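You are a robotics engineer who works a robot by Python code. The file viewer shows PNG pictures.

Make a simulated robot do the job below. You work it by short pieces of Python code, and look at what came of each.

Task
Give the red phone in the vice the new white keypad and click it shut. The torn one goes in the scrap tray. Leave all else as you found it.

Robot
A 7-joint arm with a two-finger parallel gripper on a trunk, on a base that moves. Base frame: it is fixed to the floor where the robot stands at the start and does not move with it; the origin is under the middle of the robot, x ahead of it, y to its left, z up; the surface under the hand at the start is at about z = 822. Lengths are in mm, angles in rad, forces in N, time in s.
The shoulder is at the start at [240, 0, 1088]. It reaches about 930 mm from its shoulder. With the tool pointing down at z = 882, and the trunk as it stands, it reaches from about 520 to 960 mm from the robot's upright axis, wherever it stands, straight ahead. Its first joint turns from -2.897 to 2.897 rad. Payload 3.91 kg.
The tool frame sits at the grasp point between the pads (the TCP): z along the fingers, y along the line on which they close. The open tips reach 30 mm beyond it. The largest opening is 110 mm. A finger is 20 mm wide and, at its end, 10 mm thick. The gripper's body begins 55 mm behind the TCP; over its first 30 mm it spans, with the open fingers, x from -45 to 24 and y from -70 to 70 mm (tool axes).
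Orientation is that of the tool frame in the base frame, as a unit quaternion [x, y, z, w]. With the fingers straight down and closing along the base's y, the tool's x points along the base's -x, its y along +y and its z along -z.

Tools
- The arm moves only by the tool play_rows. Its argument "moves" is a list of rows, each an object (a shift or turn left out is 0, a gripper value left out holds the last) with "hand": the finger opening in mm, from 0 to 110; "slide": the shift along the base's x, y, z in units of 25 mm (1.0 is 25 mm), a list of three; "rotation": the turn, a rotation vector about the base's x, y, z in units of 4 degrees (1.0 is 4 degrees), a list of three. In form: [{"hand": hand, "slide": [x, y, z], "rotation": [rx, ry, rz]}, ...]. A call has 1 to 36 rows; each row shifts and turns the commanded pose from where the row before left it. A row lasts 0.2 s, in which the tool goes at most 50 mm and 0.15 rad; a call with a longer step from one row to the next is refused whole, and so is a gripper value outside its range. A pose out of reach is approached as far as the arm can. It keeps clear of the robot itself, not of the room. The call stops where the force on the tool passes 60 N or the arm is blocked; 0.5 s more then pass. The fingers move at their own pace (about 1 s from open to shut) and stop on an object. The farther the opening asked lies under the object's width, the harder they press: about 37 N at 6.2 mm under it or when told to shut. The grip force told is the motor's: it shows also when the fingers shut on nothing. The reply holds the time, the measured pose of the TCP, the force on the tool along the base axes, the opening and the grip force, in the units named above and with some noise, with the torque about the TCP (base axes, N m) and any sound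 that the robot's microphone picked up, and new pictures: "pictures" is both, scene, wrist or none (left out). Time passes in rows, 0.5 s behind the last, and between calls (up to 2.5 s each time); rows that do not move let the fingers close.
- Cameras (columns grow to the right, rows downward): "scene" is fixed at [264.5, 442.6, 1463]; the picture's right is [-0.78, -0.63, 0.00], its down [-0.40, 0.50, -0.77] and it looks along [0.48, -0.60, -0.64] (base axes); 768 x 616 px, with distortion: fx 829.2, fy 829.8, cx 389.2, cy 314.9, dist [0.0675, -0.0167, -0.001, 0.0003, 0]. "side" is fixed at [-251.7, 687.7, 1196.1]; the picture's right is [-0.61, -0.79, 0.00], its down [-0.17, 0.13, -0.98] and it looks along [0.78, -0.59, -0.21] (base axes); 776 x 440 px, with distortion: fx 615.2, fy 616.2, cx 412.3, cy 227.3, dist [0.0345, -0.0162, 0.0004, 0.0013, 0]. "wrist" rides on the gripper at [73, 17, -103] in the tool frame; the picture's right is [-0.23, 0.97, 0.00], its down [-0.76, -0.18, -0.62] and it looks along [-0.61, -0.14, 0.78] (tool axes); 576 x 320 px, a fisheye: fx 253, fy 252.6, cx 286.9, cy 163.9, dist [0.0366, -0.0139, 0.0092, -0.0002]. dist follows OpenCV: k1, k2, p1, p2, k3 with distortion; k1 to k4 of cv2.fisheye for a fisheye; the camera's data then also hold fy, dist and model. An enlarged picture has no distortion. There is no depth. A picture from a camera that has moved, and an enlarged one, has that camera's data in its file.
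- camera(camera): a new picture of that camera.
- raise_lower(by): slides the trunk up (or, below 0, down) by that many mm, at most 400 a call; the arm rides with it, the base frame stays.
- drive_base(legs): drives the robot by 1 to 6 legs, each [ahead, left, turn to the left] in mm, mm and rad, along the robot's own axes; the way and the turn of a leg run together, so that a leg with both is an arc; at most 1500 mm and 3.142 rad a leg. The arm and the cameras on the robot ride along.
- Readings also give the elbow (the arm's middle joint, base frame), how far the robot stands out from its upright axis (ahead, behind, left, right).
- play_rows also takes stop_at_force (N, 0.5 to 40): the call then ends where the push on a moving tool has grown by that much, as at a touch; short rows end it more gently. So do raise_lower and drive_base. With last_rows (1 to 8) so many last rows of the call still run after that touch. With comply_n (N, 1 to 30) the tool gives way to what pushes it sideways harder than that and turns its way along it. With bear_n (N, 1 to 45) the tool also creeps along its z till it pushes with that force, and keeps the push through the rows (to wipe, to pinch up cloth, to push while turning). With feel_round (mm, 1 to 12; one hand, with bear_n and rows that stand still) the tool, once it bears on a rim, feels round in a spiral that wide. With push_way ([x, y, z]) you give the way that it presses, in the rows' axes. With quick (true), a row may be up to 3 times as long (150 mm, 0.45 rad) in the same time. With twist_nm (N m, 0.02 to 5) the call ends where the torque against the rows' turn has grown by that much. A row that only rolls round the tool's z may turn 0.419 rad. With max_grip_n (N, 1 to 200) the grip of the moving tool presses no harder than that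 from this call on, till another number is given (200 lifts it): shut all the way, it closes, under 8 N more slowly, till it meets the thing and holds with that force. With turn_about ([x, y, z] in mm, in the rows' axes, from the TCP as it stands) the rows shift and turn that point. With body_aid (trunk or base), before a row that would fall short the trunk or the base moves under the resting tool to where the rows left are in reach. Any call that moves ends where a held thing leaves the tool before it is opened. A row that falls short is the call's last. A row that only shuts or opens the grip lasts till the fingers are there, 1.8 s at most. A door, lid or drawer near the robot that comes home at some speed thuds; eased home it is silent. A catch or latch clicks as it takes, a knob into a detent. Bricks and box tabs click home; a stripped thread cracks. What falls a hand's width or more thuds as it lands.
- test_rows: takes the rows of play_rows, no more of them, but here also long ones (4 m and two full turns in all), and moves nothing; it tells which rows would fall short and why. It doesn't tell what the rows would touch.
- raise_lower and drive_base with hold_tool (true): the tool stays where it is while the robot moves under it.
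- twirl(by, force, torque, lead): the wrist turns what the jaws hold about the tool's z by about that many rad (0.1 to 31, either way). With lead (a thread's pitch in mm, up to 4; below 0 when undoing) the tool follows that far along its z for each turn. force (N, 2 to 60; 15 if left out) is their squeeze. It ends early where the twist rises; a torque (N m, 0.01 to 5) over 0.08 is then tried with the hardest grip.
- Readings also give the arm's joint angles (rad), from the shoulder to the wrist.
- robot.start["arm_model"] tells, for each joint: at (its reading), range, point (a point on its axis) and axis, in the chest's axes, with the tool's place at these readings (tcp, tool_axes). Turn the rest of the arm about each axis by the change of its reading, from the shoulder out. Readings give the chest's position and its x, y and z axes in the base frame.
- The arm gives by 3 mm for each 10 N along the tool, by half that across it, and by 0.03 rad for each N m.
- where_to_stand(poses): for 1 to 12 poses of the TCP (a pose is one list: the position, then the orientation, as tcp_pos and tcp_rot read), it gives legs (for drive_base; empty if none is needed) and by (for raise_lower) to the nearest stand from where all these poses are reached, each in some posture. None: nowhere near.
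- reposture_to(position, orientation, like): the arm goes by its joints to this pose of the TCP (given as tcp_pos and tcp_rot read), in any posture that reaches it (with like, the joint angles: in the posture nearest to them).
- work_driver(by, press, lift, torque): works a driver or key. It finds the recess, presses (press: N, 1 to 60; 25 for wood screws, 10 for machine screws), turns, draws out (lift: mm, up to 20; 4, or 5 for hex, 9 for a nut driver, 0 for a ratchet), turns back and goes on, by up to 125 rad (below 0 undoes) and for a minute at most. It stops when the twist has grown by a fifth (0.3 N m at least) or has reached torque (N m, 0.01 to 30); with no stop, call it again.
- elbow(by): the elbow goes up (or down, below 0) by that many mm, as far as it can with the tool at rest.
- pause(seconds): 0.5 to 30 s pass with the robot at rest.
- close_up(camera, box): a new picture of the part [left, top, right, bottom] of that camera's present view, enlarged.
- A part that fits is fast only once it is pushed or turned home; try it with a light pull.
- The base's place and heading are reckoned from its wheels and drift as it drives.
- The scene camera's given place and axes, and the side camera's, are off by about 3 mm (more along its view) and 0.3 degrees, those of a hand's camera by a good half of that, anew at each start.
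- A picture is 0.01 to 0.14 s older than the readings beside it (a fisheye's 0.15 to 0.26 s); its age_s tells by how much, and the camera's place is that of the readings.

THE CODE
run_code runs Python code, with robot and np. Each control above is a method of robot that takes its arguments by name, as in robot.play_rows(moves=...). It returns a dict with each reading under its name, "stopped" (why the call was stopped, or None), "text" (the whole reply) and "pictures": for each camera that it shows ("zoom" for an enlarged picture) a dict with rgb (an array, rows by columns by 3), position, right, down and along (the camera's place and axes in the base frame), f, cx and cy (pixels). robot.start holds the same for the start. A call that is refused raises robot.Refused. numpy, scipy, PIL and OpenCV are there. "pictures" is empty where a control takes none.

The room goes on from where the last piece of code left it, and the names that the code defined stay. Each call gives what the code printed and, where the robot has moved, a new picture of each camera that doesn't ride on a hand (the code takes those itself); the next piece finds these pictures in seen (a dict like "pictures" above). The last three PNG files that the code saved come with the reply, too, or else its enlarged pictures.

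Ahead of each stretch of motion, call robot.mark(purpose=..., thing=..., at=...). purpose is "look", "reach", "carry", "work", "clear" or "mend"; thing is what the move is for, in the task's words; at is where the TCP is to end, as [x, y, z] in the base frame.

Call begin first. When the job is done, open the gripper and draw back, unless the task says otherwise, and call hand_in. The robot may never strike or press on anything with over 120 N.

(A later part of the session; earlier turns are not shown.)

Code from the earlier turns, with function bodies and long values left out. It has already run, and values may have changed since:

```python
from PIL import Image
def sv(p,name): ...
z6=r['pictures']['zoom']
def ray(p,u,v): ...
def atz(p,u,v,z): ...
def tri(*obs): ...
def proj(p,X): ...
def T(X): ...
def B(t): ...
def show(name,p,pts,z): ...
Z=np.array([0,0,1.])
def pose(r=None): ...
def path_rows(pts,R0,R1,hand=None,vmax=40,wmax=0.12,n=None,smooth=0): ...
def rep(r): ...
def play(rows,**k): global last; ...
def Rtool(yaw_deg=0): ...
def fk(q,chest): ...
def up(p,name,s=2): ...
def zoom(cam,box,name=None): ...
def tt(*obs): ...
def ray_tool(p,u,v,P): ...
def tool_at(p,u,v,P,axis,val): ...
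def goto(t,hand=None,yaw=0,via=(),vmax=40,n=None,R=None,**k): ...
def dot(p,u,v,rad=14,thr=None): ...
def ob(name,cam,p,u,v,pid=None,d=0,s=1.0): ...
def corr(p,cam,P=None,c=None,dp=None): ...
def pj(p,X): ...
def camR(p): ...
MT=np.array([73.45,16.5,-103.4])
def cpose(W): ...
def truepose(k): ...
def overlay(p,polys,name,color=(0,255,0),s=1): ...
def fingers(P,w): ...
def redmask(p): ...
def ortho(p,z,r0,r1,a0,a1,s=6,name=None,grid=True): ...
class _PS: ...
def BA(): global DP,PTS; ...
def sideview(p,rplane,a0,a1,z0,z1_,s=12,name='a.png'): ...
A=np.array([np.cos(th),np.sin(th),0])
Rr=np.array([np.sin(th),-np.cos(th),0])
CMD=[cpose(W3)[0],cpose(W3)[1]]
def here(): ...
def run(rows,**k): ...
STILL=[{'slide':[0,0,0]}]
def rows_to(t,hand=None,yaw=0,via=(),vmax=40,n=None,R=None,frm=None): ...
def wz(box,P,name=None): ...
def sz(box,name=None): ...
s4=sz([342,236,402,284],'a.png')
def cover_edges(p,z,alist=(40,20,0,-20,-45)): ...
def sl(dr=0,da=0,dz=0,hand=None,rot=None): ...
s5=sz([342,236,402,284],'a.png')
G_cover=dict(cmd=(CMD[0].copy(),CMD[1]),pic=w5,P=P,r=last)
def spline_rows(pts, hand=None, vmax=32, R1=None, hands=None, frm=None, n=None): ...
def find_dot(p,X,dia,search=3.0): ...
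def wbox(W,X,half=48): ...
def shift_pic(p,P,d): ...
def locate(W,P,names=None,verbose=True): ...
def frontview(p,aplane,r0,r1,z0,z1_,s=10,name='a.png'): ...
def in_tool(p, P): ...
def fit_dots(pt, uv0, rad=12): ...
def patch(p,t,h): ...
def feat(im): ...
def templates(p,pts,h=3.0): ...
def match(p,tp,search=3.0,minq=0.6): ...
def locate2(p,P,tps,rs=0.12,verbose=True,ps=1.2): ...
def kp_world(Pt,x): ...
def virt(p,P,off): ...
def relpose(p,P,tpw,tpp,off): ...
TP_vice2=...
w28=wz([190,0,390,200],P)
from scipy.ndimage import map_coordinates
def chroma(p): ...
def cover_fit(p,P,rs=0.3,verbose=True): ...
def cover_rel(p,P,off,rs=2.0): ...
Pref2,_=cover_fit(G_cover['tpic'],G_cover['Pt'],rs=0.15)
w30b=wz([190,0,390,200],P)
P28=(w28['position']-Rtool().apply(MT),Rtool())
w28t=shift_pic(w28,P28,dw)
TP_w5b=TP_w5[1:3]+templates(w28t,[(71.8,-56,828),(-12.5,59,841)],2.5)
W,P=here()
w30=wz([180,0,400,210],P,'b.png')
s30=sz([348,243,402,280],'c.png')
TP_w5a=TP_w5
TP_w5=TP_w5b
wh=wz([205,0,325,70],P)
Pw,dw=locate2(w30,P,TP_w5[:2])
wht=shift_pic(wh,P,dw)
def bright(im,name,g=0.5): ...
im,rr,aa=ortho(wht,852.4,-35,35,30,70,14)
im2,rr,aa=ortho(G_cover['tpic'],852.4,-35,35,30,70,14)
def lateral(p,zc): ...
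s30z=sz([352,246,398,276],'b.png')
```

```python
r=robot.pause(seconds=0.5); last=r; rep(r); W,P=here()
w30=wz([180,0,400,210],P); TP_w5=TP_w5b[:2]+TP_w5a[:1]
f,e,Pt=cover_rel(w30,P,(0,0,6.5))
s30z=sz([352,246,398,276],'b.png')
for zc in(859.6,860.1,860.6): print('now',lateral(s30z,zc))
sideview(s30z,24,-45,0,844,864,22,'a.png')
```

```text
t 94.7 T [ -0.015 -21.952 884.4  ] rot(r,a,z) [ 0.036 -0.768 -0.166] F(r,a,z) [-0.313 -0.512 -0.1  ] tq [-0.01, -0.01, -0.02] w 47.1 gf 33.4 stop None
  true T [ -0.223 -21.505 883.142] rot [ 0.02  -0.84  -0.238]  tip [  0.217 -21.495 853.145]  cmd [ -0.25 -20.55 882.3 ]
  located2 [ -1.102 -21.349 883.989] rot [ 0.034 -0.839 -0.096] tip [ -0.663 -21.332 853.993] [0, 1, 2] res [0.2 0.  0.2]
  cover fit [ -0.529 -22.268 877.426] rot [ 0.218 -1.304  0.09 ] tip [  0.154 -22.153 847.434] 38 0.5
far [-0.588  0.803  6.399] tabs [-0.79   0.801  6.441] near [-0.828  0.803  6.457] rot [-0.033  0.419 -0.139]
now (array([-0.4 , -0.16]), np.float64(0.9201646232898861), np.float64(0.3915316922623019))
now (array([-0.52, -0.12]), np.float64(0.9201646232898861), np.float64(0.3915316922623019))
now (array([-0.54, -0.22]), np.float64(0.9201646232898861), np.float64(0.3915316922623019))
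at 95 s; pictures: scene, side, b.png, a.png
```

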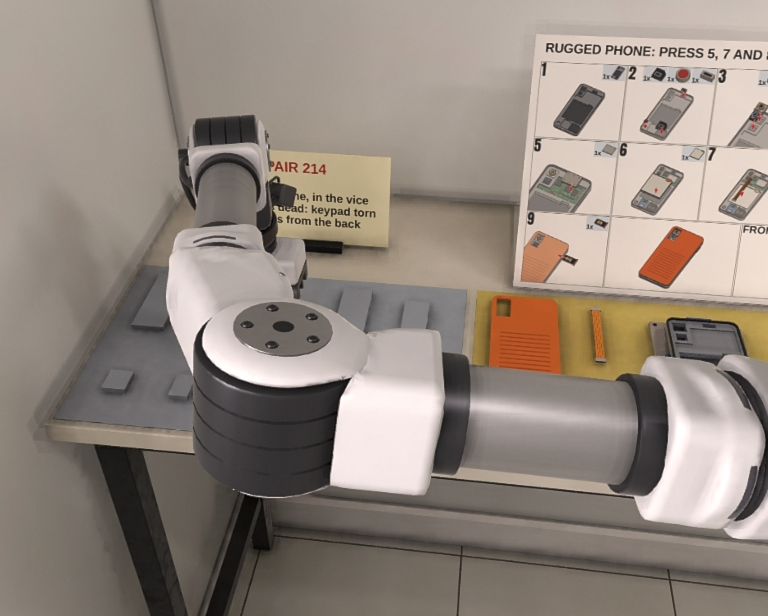

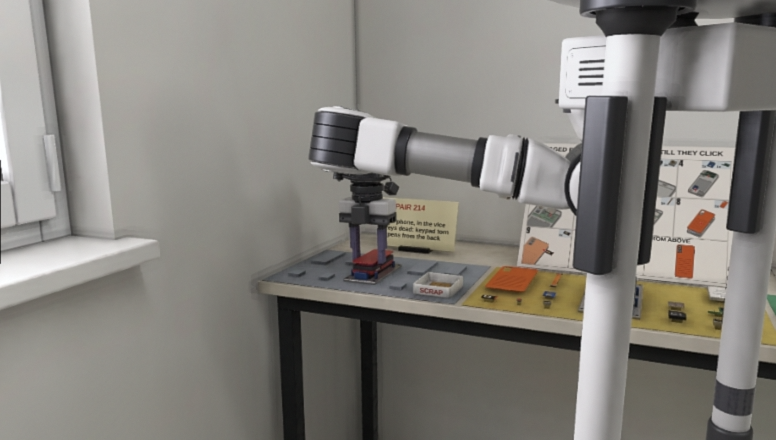

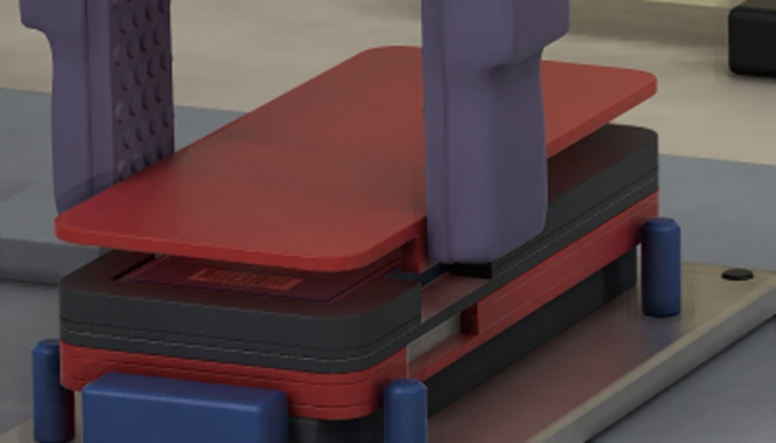

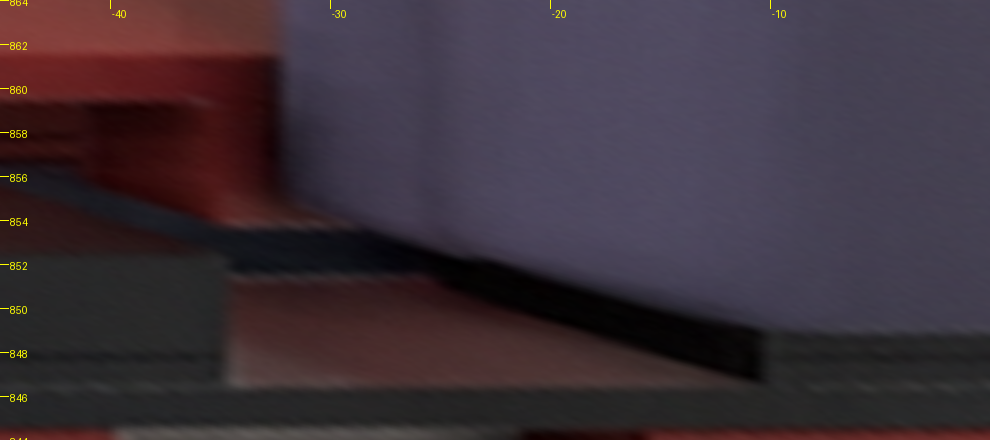

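```python
r=run([sl(0.65,-0.7,-0.3,rot=(0,-0.1,0.05))]+STILL*4); W,P=here()
w30=wz([180,0,400,210],P,'a.png'); f,e,Pt=cover_rel(w30,P,(0,0,6.2))
s30z=sz([352,246,398,276],'b.png'); print(lateral(s30z,859.8))
```

```text
t 95.8 T [  0.494 -24.375 883.9  ] rot(r,a,z) [-0.02  -0.668 -0.166] F(r,a,z) [-0.138 -0.033  0.3  ] tq [-0.04, -0.01, 0.04] w 47.1 gf 33.9 stop None
  true T [ -0.228 -23.383 884.395] rot [ 0.049 -0.876 -0.199]  tip [  0.231 -23.358 854.399]  cmd [  0.4  -21.25 882.  ]
  located2 [ -1.151 -22.876 884.131] rot [ 0.161 -1.017 -0.037] tip [ -0.619 -22.791 854.135] [0, 1, 2] res [0.5 0.1 0.6]
  cover fit [ -0.525 -22.284 877.447] rot [ 0.26  -1.296  0.093] tip [  0.153 -22.147 847.455] 38 0.5
far [-0.636 -0.672  6.629] tabs [-0.754 -0.669  6.563] near [-0.777 -0.672  6.538] rot [ 0.053  0.233 -0.081]
(array([-0.94, -0.46]), np.float64(0.9201646232898861), np.float64(0.3915316922623019))
at 96 s; pictures: scene, side, a.png, b.png
```

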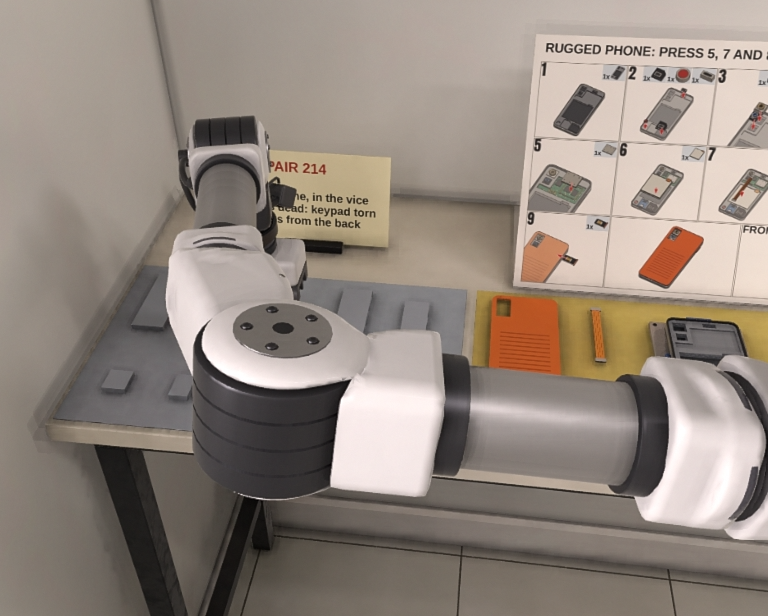

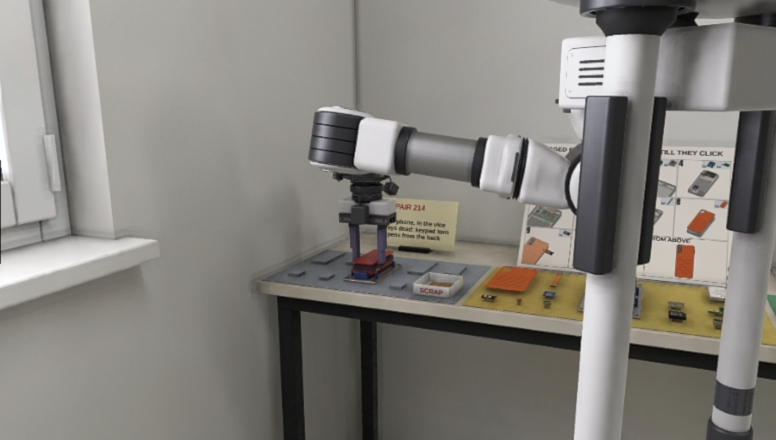

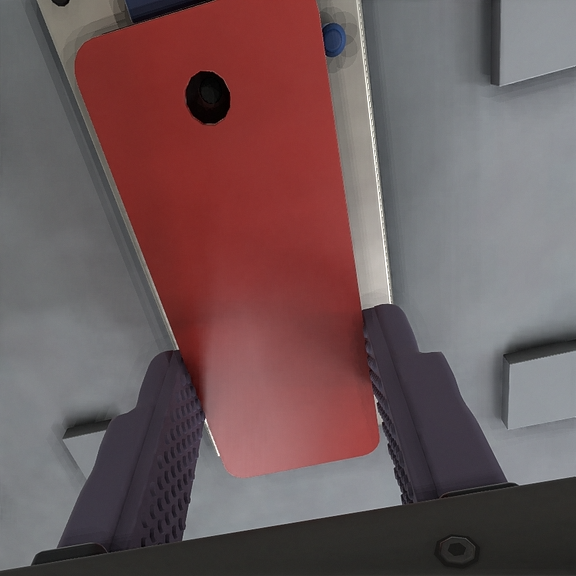

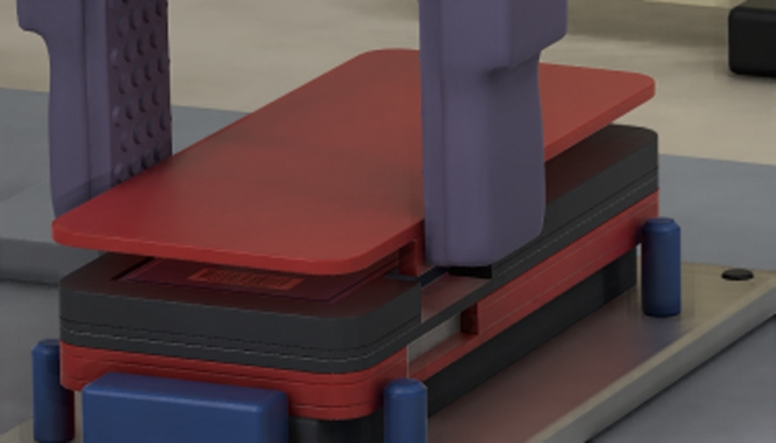

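```python
r=run([sl(0.55,0.45,-0.4),sl(dz=-1.0),sl(dz=-1.1)]+STILL*3); W,P=here()
w30=wz([180,0,400,210],P,'a.png'); f,e,Pt=cover_rel(w30,P,(0,0,4.2))
s30z=sz([352,246,398,276],'b.png'); print(lateral(s30z,853.6+f([0,0,854])[2]))
```

```text
t 97.1 T [  1.145 -22.546 881.4  ] rot(r,a,z) [-0.02  -0.668 -0.166] F(r,a,z) [-0.74 -0.25 -1.2 ] tq [-0.03, 0.0, 0.01] w 47.1 gf 33.9 stop None
  true T [ -0.358 -22.689 879.437] rot [ 0.123 -0.743 -0.117]  tip [  0.031 -22.626 849.44 ]  cmd [  0.95 -20.8  879.5 ]
  located2 [ -1.017 -23.381 881.208] rot [ 1.096 -1.395  0.17 ] tip [ -0.288 -22.807 851.223] [0, 1, 2] res [0.9 0.1 1.7]
  cover fit [ -0.53  -22.269 877.457] rot [ 0.239 -1.204  0.048] tip [  0.101 -22.144 847.464] 38 1.0
far [-0.637 -0.808  4.905] tabs [-0.391 -0.73   3.642] near [-0.319 -0.797  3.15 ] rot [ 1.006 -0.237  0.181]
(array([-0.02, -0.74]), np.float64(0.9201646232898861), np.float64(0.3915316922623019))
at 97 s; pictures: scene, side, a.png, b.png
```

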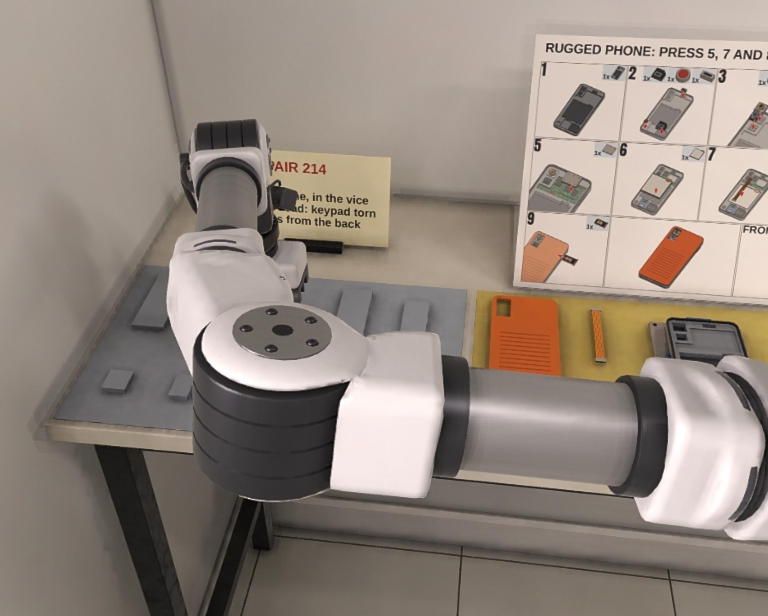

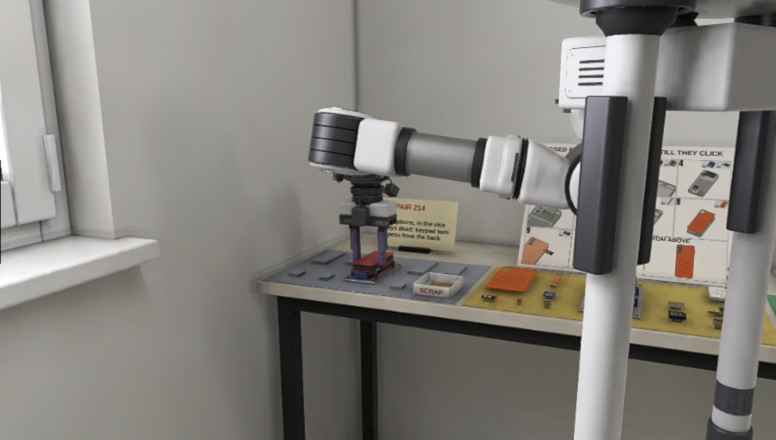

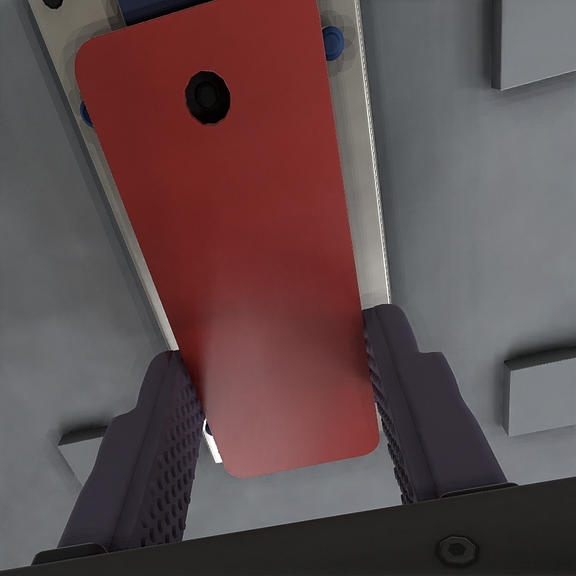

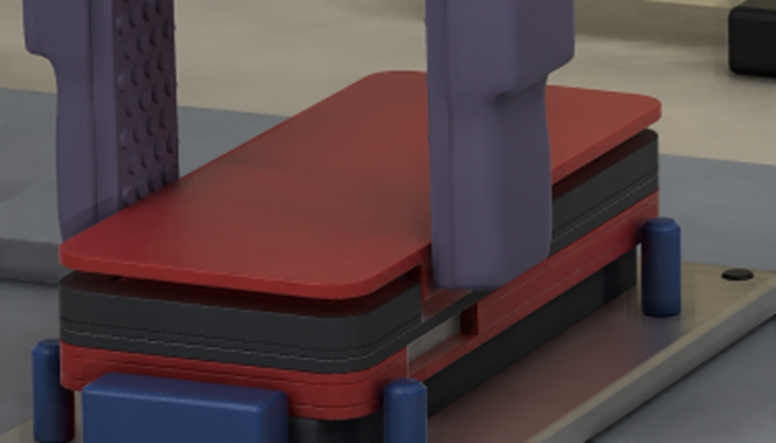

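```python
TP_w5=TP_w5b[:2]
f,e,Pt=cover_rel(w30,P,(0,0,3.2)); print(lateral(s30z,853.6+f([0,0,854])[2]))
```

```text
located2 [  0.173 -22.465 880.44 ] rot [ 0.123 -0.739 -0.103] tip [  0.56  -22.401 850.443] [0, 1] res [0. 0.]
  cover fit [ -0.516 -22.281 877.451] rot [ 0.249 -1.174  0.045] tip [  0.099 -22.151 847.458] 38 1.0
far [ 0.637 -0.276  2.897] tabs [ 0.486 -0.274  2.867] near [ 0.465 -0.275  2.855] rot [ 0.025  0.389 -0.099]
(array([0.02, 0.46]), np.float64(0.9201646232898861), np.float64(0.3915316922623019))
at 97 s; pictures: none, as the robot has not moved
```

```python
r=run([sl(-0.3,0.1,-0.9),sl(dz=-1.0),sl(dz=-1.0)]+[sl(dz=-1.1)]*5+STILL*3); W,P=here()
w31=wz([180,0,400,210],P,'a.png'); f,e,Pt=cover_rel(w31,P,(0,0,0))
s31=sz([352,246,398,276],'b.png'); print(lateral(s31,853.6))
```

```text
t 99.4 T [ -0.139 -22.345 877.3  ] rot(r,a,z) [ 0.092 -0.868 -0.166] F(r,a,z) [-0.214 -0.924 10.8  ] tq [-0.06, 0.16, -0.04] w 47.1 gf 33.6 stop None
  >> heard: snap
  true T [  0.651 -23.247 876.096] rot [ 0.111 -0.955 -0.187]  tip [  1.151 -23.19  846.1  ]  cmd [  0.65 -20.7  871.1 ]
  located2 [ -0.396 -22.126 877.476] rot [ 0.106 -0.919 -0.105] tip [  0.085 -22.071 847.48 ] [0, 1] res [0.1 0.1]
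  cover fit [ -0.505 -22.287 877.449] rot [ 0.254 -1.25   0.09 ] tip [  0.15  -22.154 847.456] 38 1.0
far [ 0.159  0.06  -0.089] tabs [-0.044  0.06  -0.094] near [-0.095  0.06  -0.096] rot [ 0.005  0.286 -0.147]
(array([-0.24,  0.12]), np.float64(0.9201646232898861), np.float64(0.3915316922623019))
at 99 s; pictures: scene, side, a.png, b.png
```

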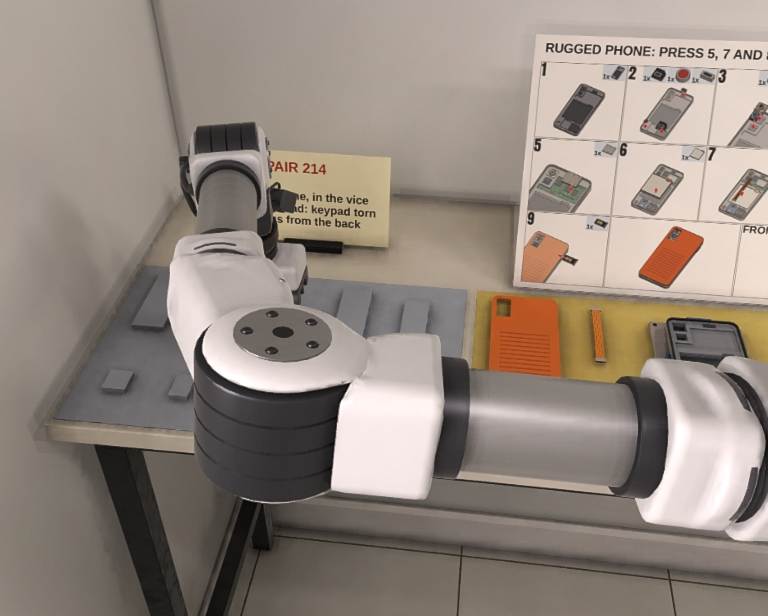

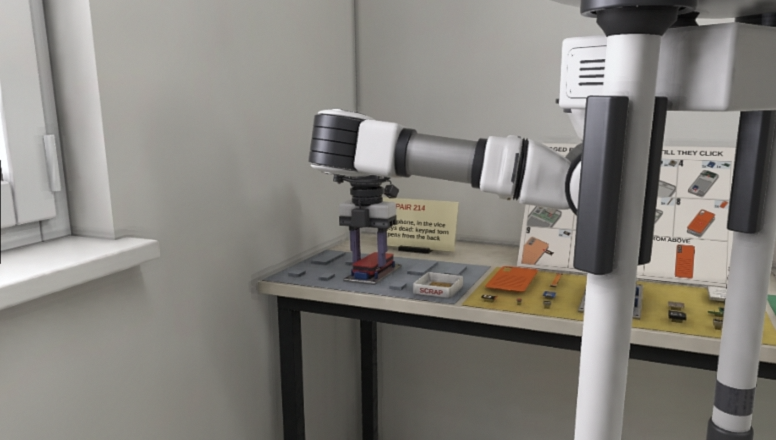

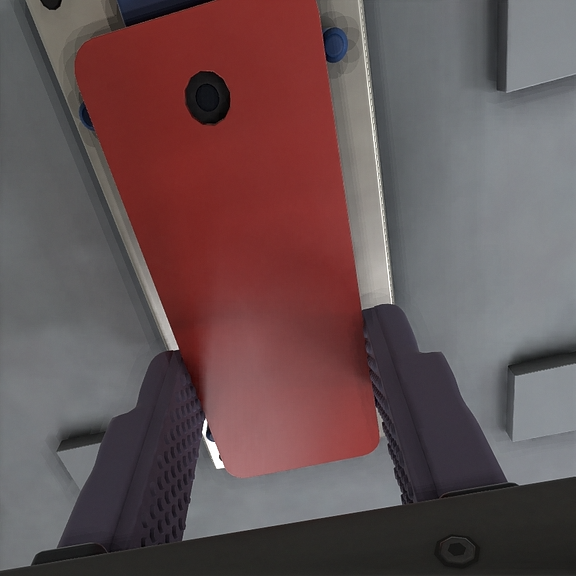

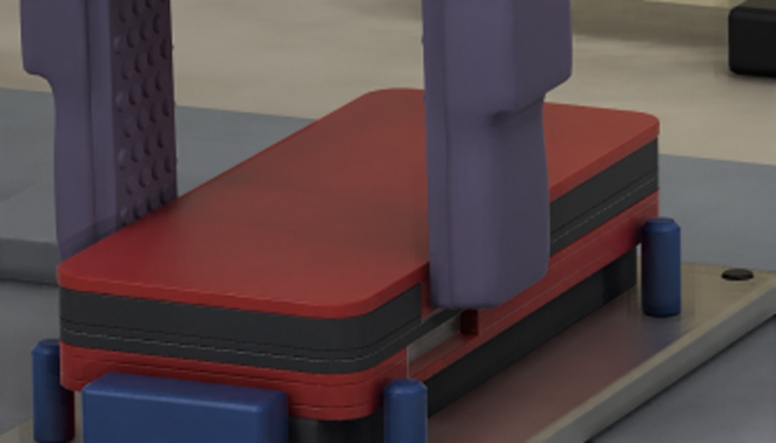

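```python
r=run([sl(dz=2.4),sl(dz=2.1),sl(dz=1.2)]+STILL*3); W,P=here()
w31=wz([180,0,400,210],P); f,e,Pt=cover_rel(w31,P,(0,0,0))
s31=sz([352,246,398,276],'b.png')
```

```text
t 100.7 T [ -0.087 -22.26  877.3  ] rot(r,a,z) [ 0.148 -0.968 -0.166] F(r,a,z) [-2.275  0.69   0.8  ] tq [-0.04, 0.08, 0.06] w 47.1 gf 33.3 stop None
  true T [  0.658 -23.244 876.153] rot [-0.003 -0.914 -0.138]  tip [  1.137 -23.246 846.156]  cmd [  0.65 -20.7  876.8 ]
  located2 [ -0.352 -22.052 877.544] rot [-0.006 -0.879 -0.063] tip [  0.109 -22.055 847.547] [0, 1] res [0.1 0.1]
  cover fit [ -0.492 -22.309 877.465] rot [ 0.284 -1.254  0.086] tip [  0.165 -22.16  847.472] 38 1.0
far [ 0.116  0.097 -0.218] tabs [-0.034  0.088 -0.043] near [-0.06   0.098  0.025] rot [-0.139  0.328 -0.102]
at 101 s; pictures: scene, side, b.png
```

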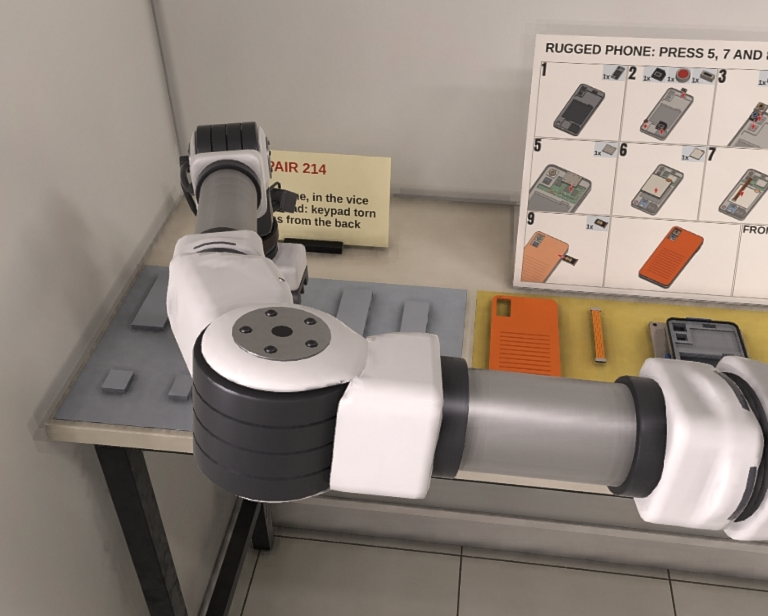

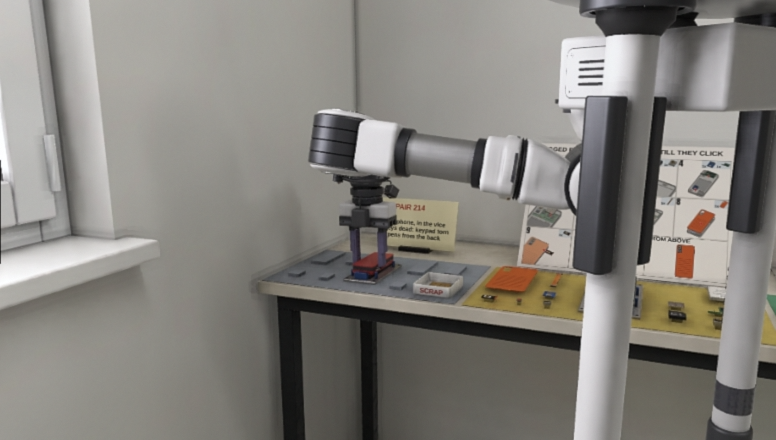

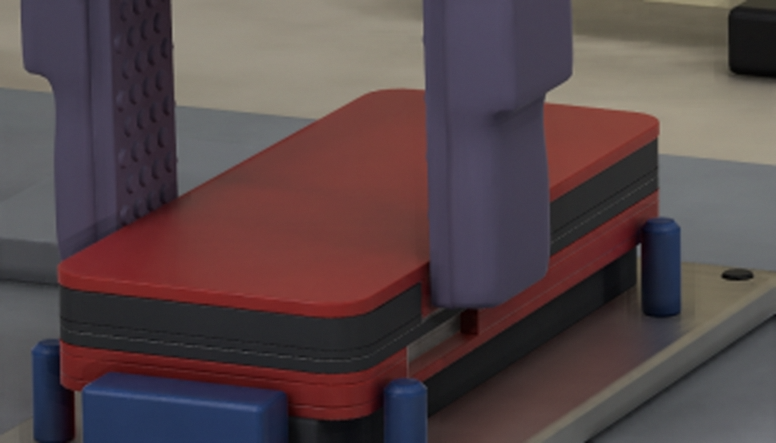

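```python
r=run([sl(dz=0.8),sl(dz=0.6)]+STILL*3); W,P=here()
w31=wz([180,0,400,210],P); f,e,Pt=cover_rel(w31,P,(0,0,0))
s31=sz([352,246,398,276],'b.png')
```

```text
t 101.8 T [ -0.087 -22.26  877.4  ] rot(r,a,z) [ 0.148 -0.968 -0.166] F(r,a,z) [-2.976  0.885 -1.   ] tq [-0.03, 0.03, -0.01] w 47.1 gf 33.0 stop None
  true T [  0.094 -22.85  876.828] rot [ 0.012 -0.935 -0.143]  tip [  0.583 -22.844 846.832]  cmd [  0.65 -20.7  878.2 ]
  located2 [ -0.376 -22.082 877.608] rot [ 0.006 -0.902 -0.042] tip [  0.096 -22.079 847.612] [0, 1] res [0.1 0.1]
  cover fit [ -0.508 -22.296 877.452] rot [ 0.273 -1.23   0.076] tip [  0.136 -22.153 847.459] 38 0.9
far [ 0.088  0.064 -0.111] tabs [-0.019  0.057  0.035] near [-0.034  0.065  0.091] rot [-0.116  0.282 -0.071]
at 102 s; pictures: scene, side, b.png
```

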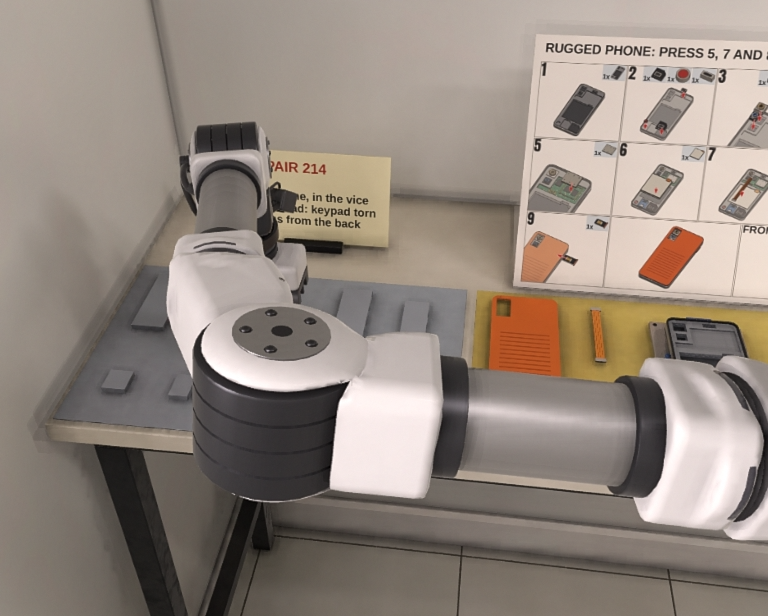

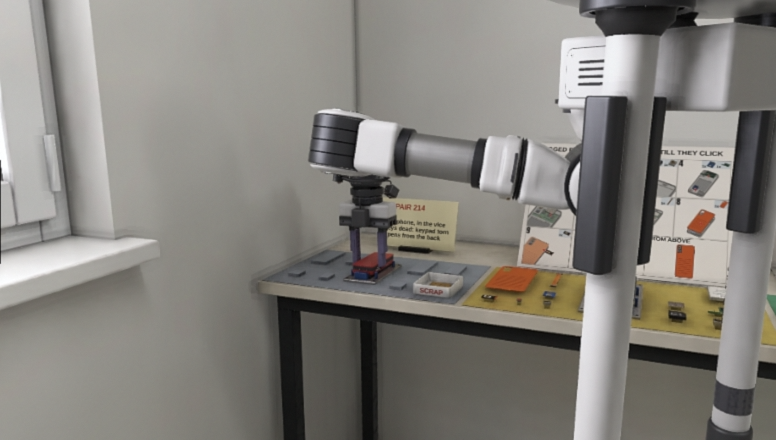

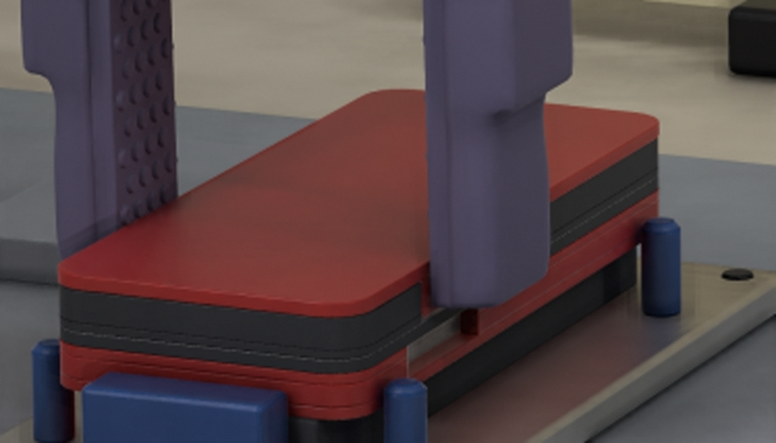

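```python
robot.mark(purpose="clear",thing="red phone",at=B([0,-20,985]).tolist())
rows=[sl(-0.3,0,-0.6,hand=64),sl()]
frm=(CMD[0]-0.3*Rr-0.6*Z,CMD[1])
rows+=spline_rows([[0.4,-20.7,985]],hand=80,frm=frm,R1=Rtool(),vmax=30)
r=run(rows+STILL*2); W,P=here(); up(W,'a.png')
sf=zoom('side',[348,248,400,285],'b.png'); sg=zoom('side',[270,190,560,320],'c.png')
print(np.abs(sf['rgb'].astype(float)-z6['rgb']).mean())
```

```text
t 104.6 T [  0.675 -23.313 986.7  ] rot(r,a,z) [-0.112  0.2   -0.166] F(r,a,z) [ 0.932 -1.158 -0.3  ] tq [-0.01, -0.06, -0.03] w 79.9 gf 0.0 stop None
  true T [  0.958 -22.56  986.644] rot [ 0.155  0.145 -0.154]  tip [  0.883 -22.479 956.644]  cmd [  0.4 -20.7 985. ]
6.012042036101867
at 105 s; pictures: scene, side, a.png, b.png, c.png
```

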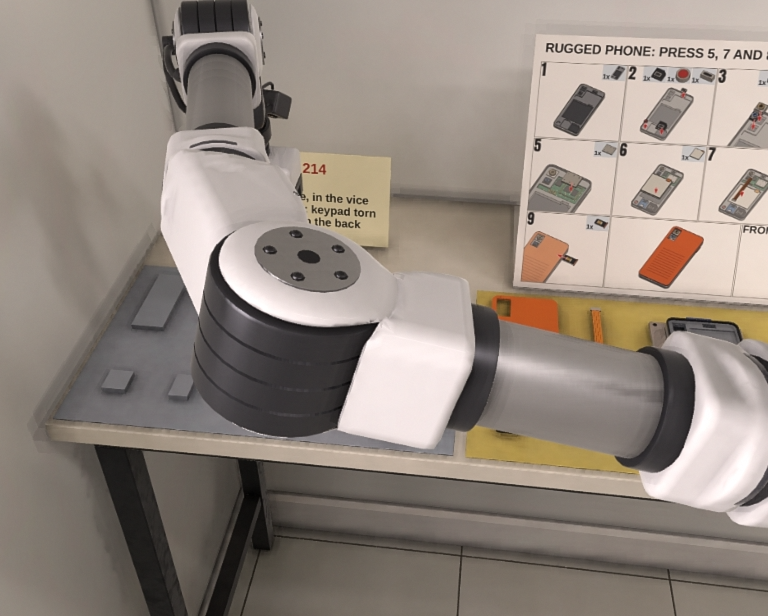

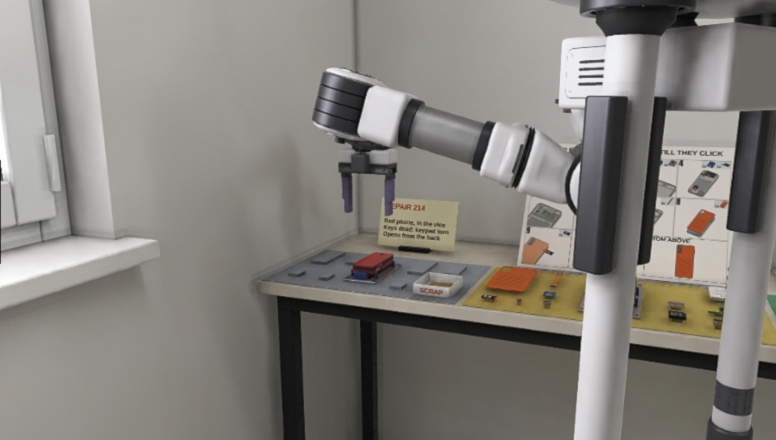

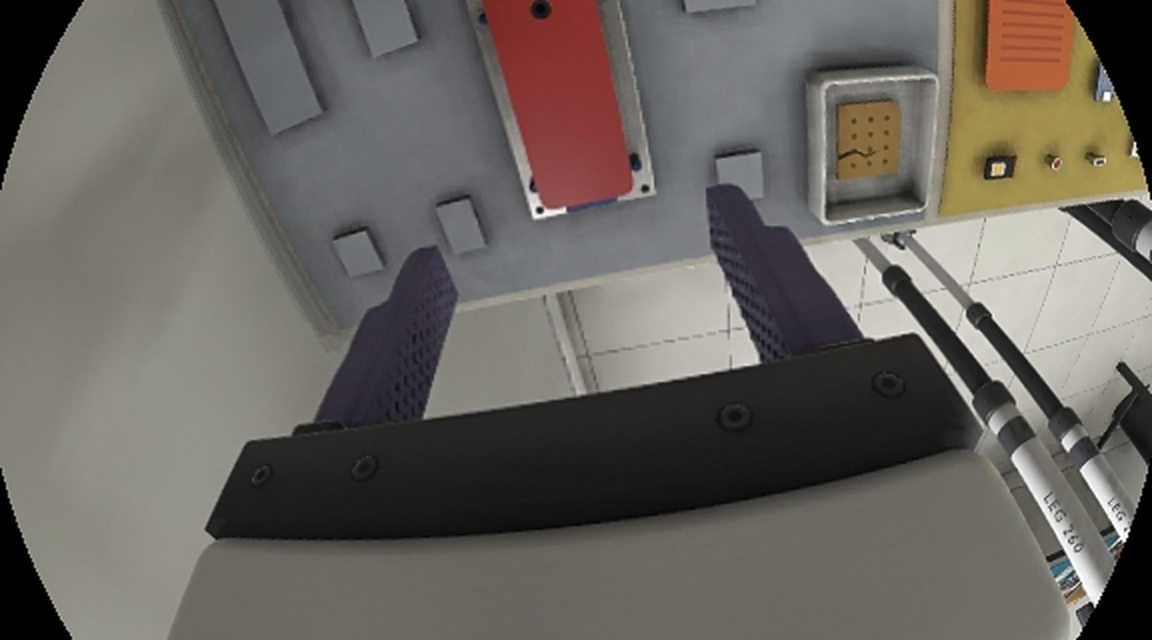

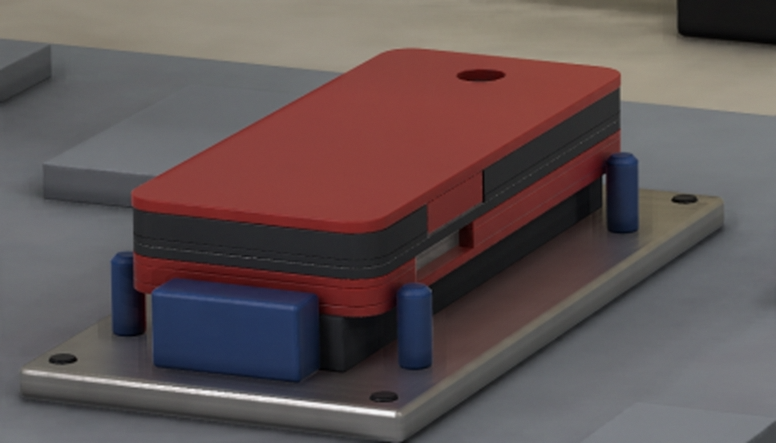

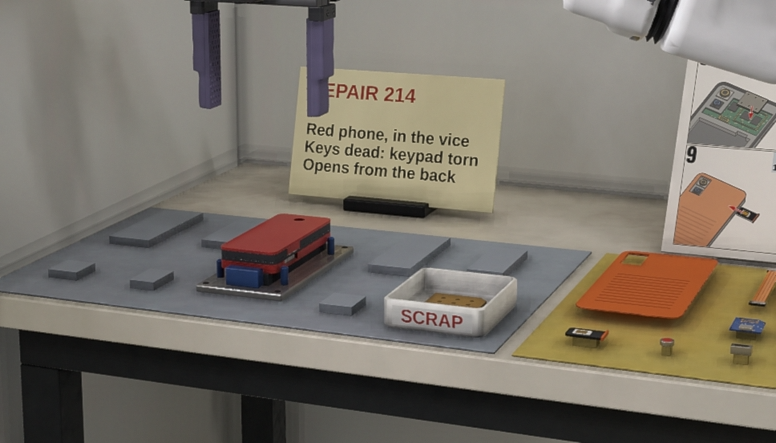

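Request:
hand_in()

```text
Handed in.
```

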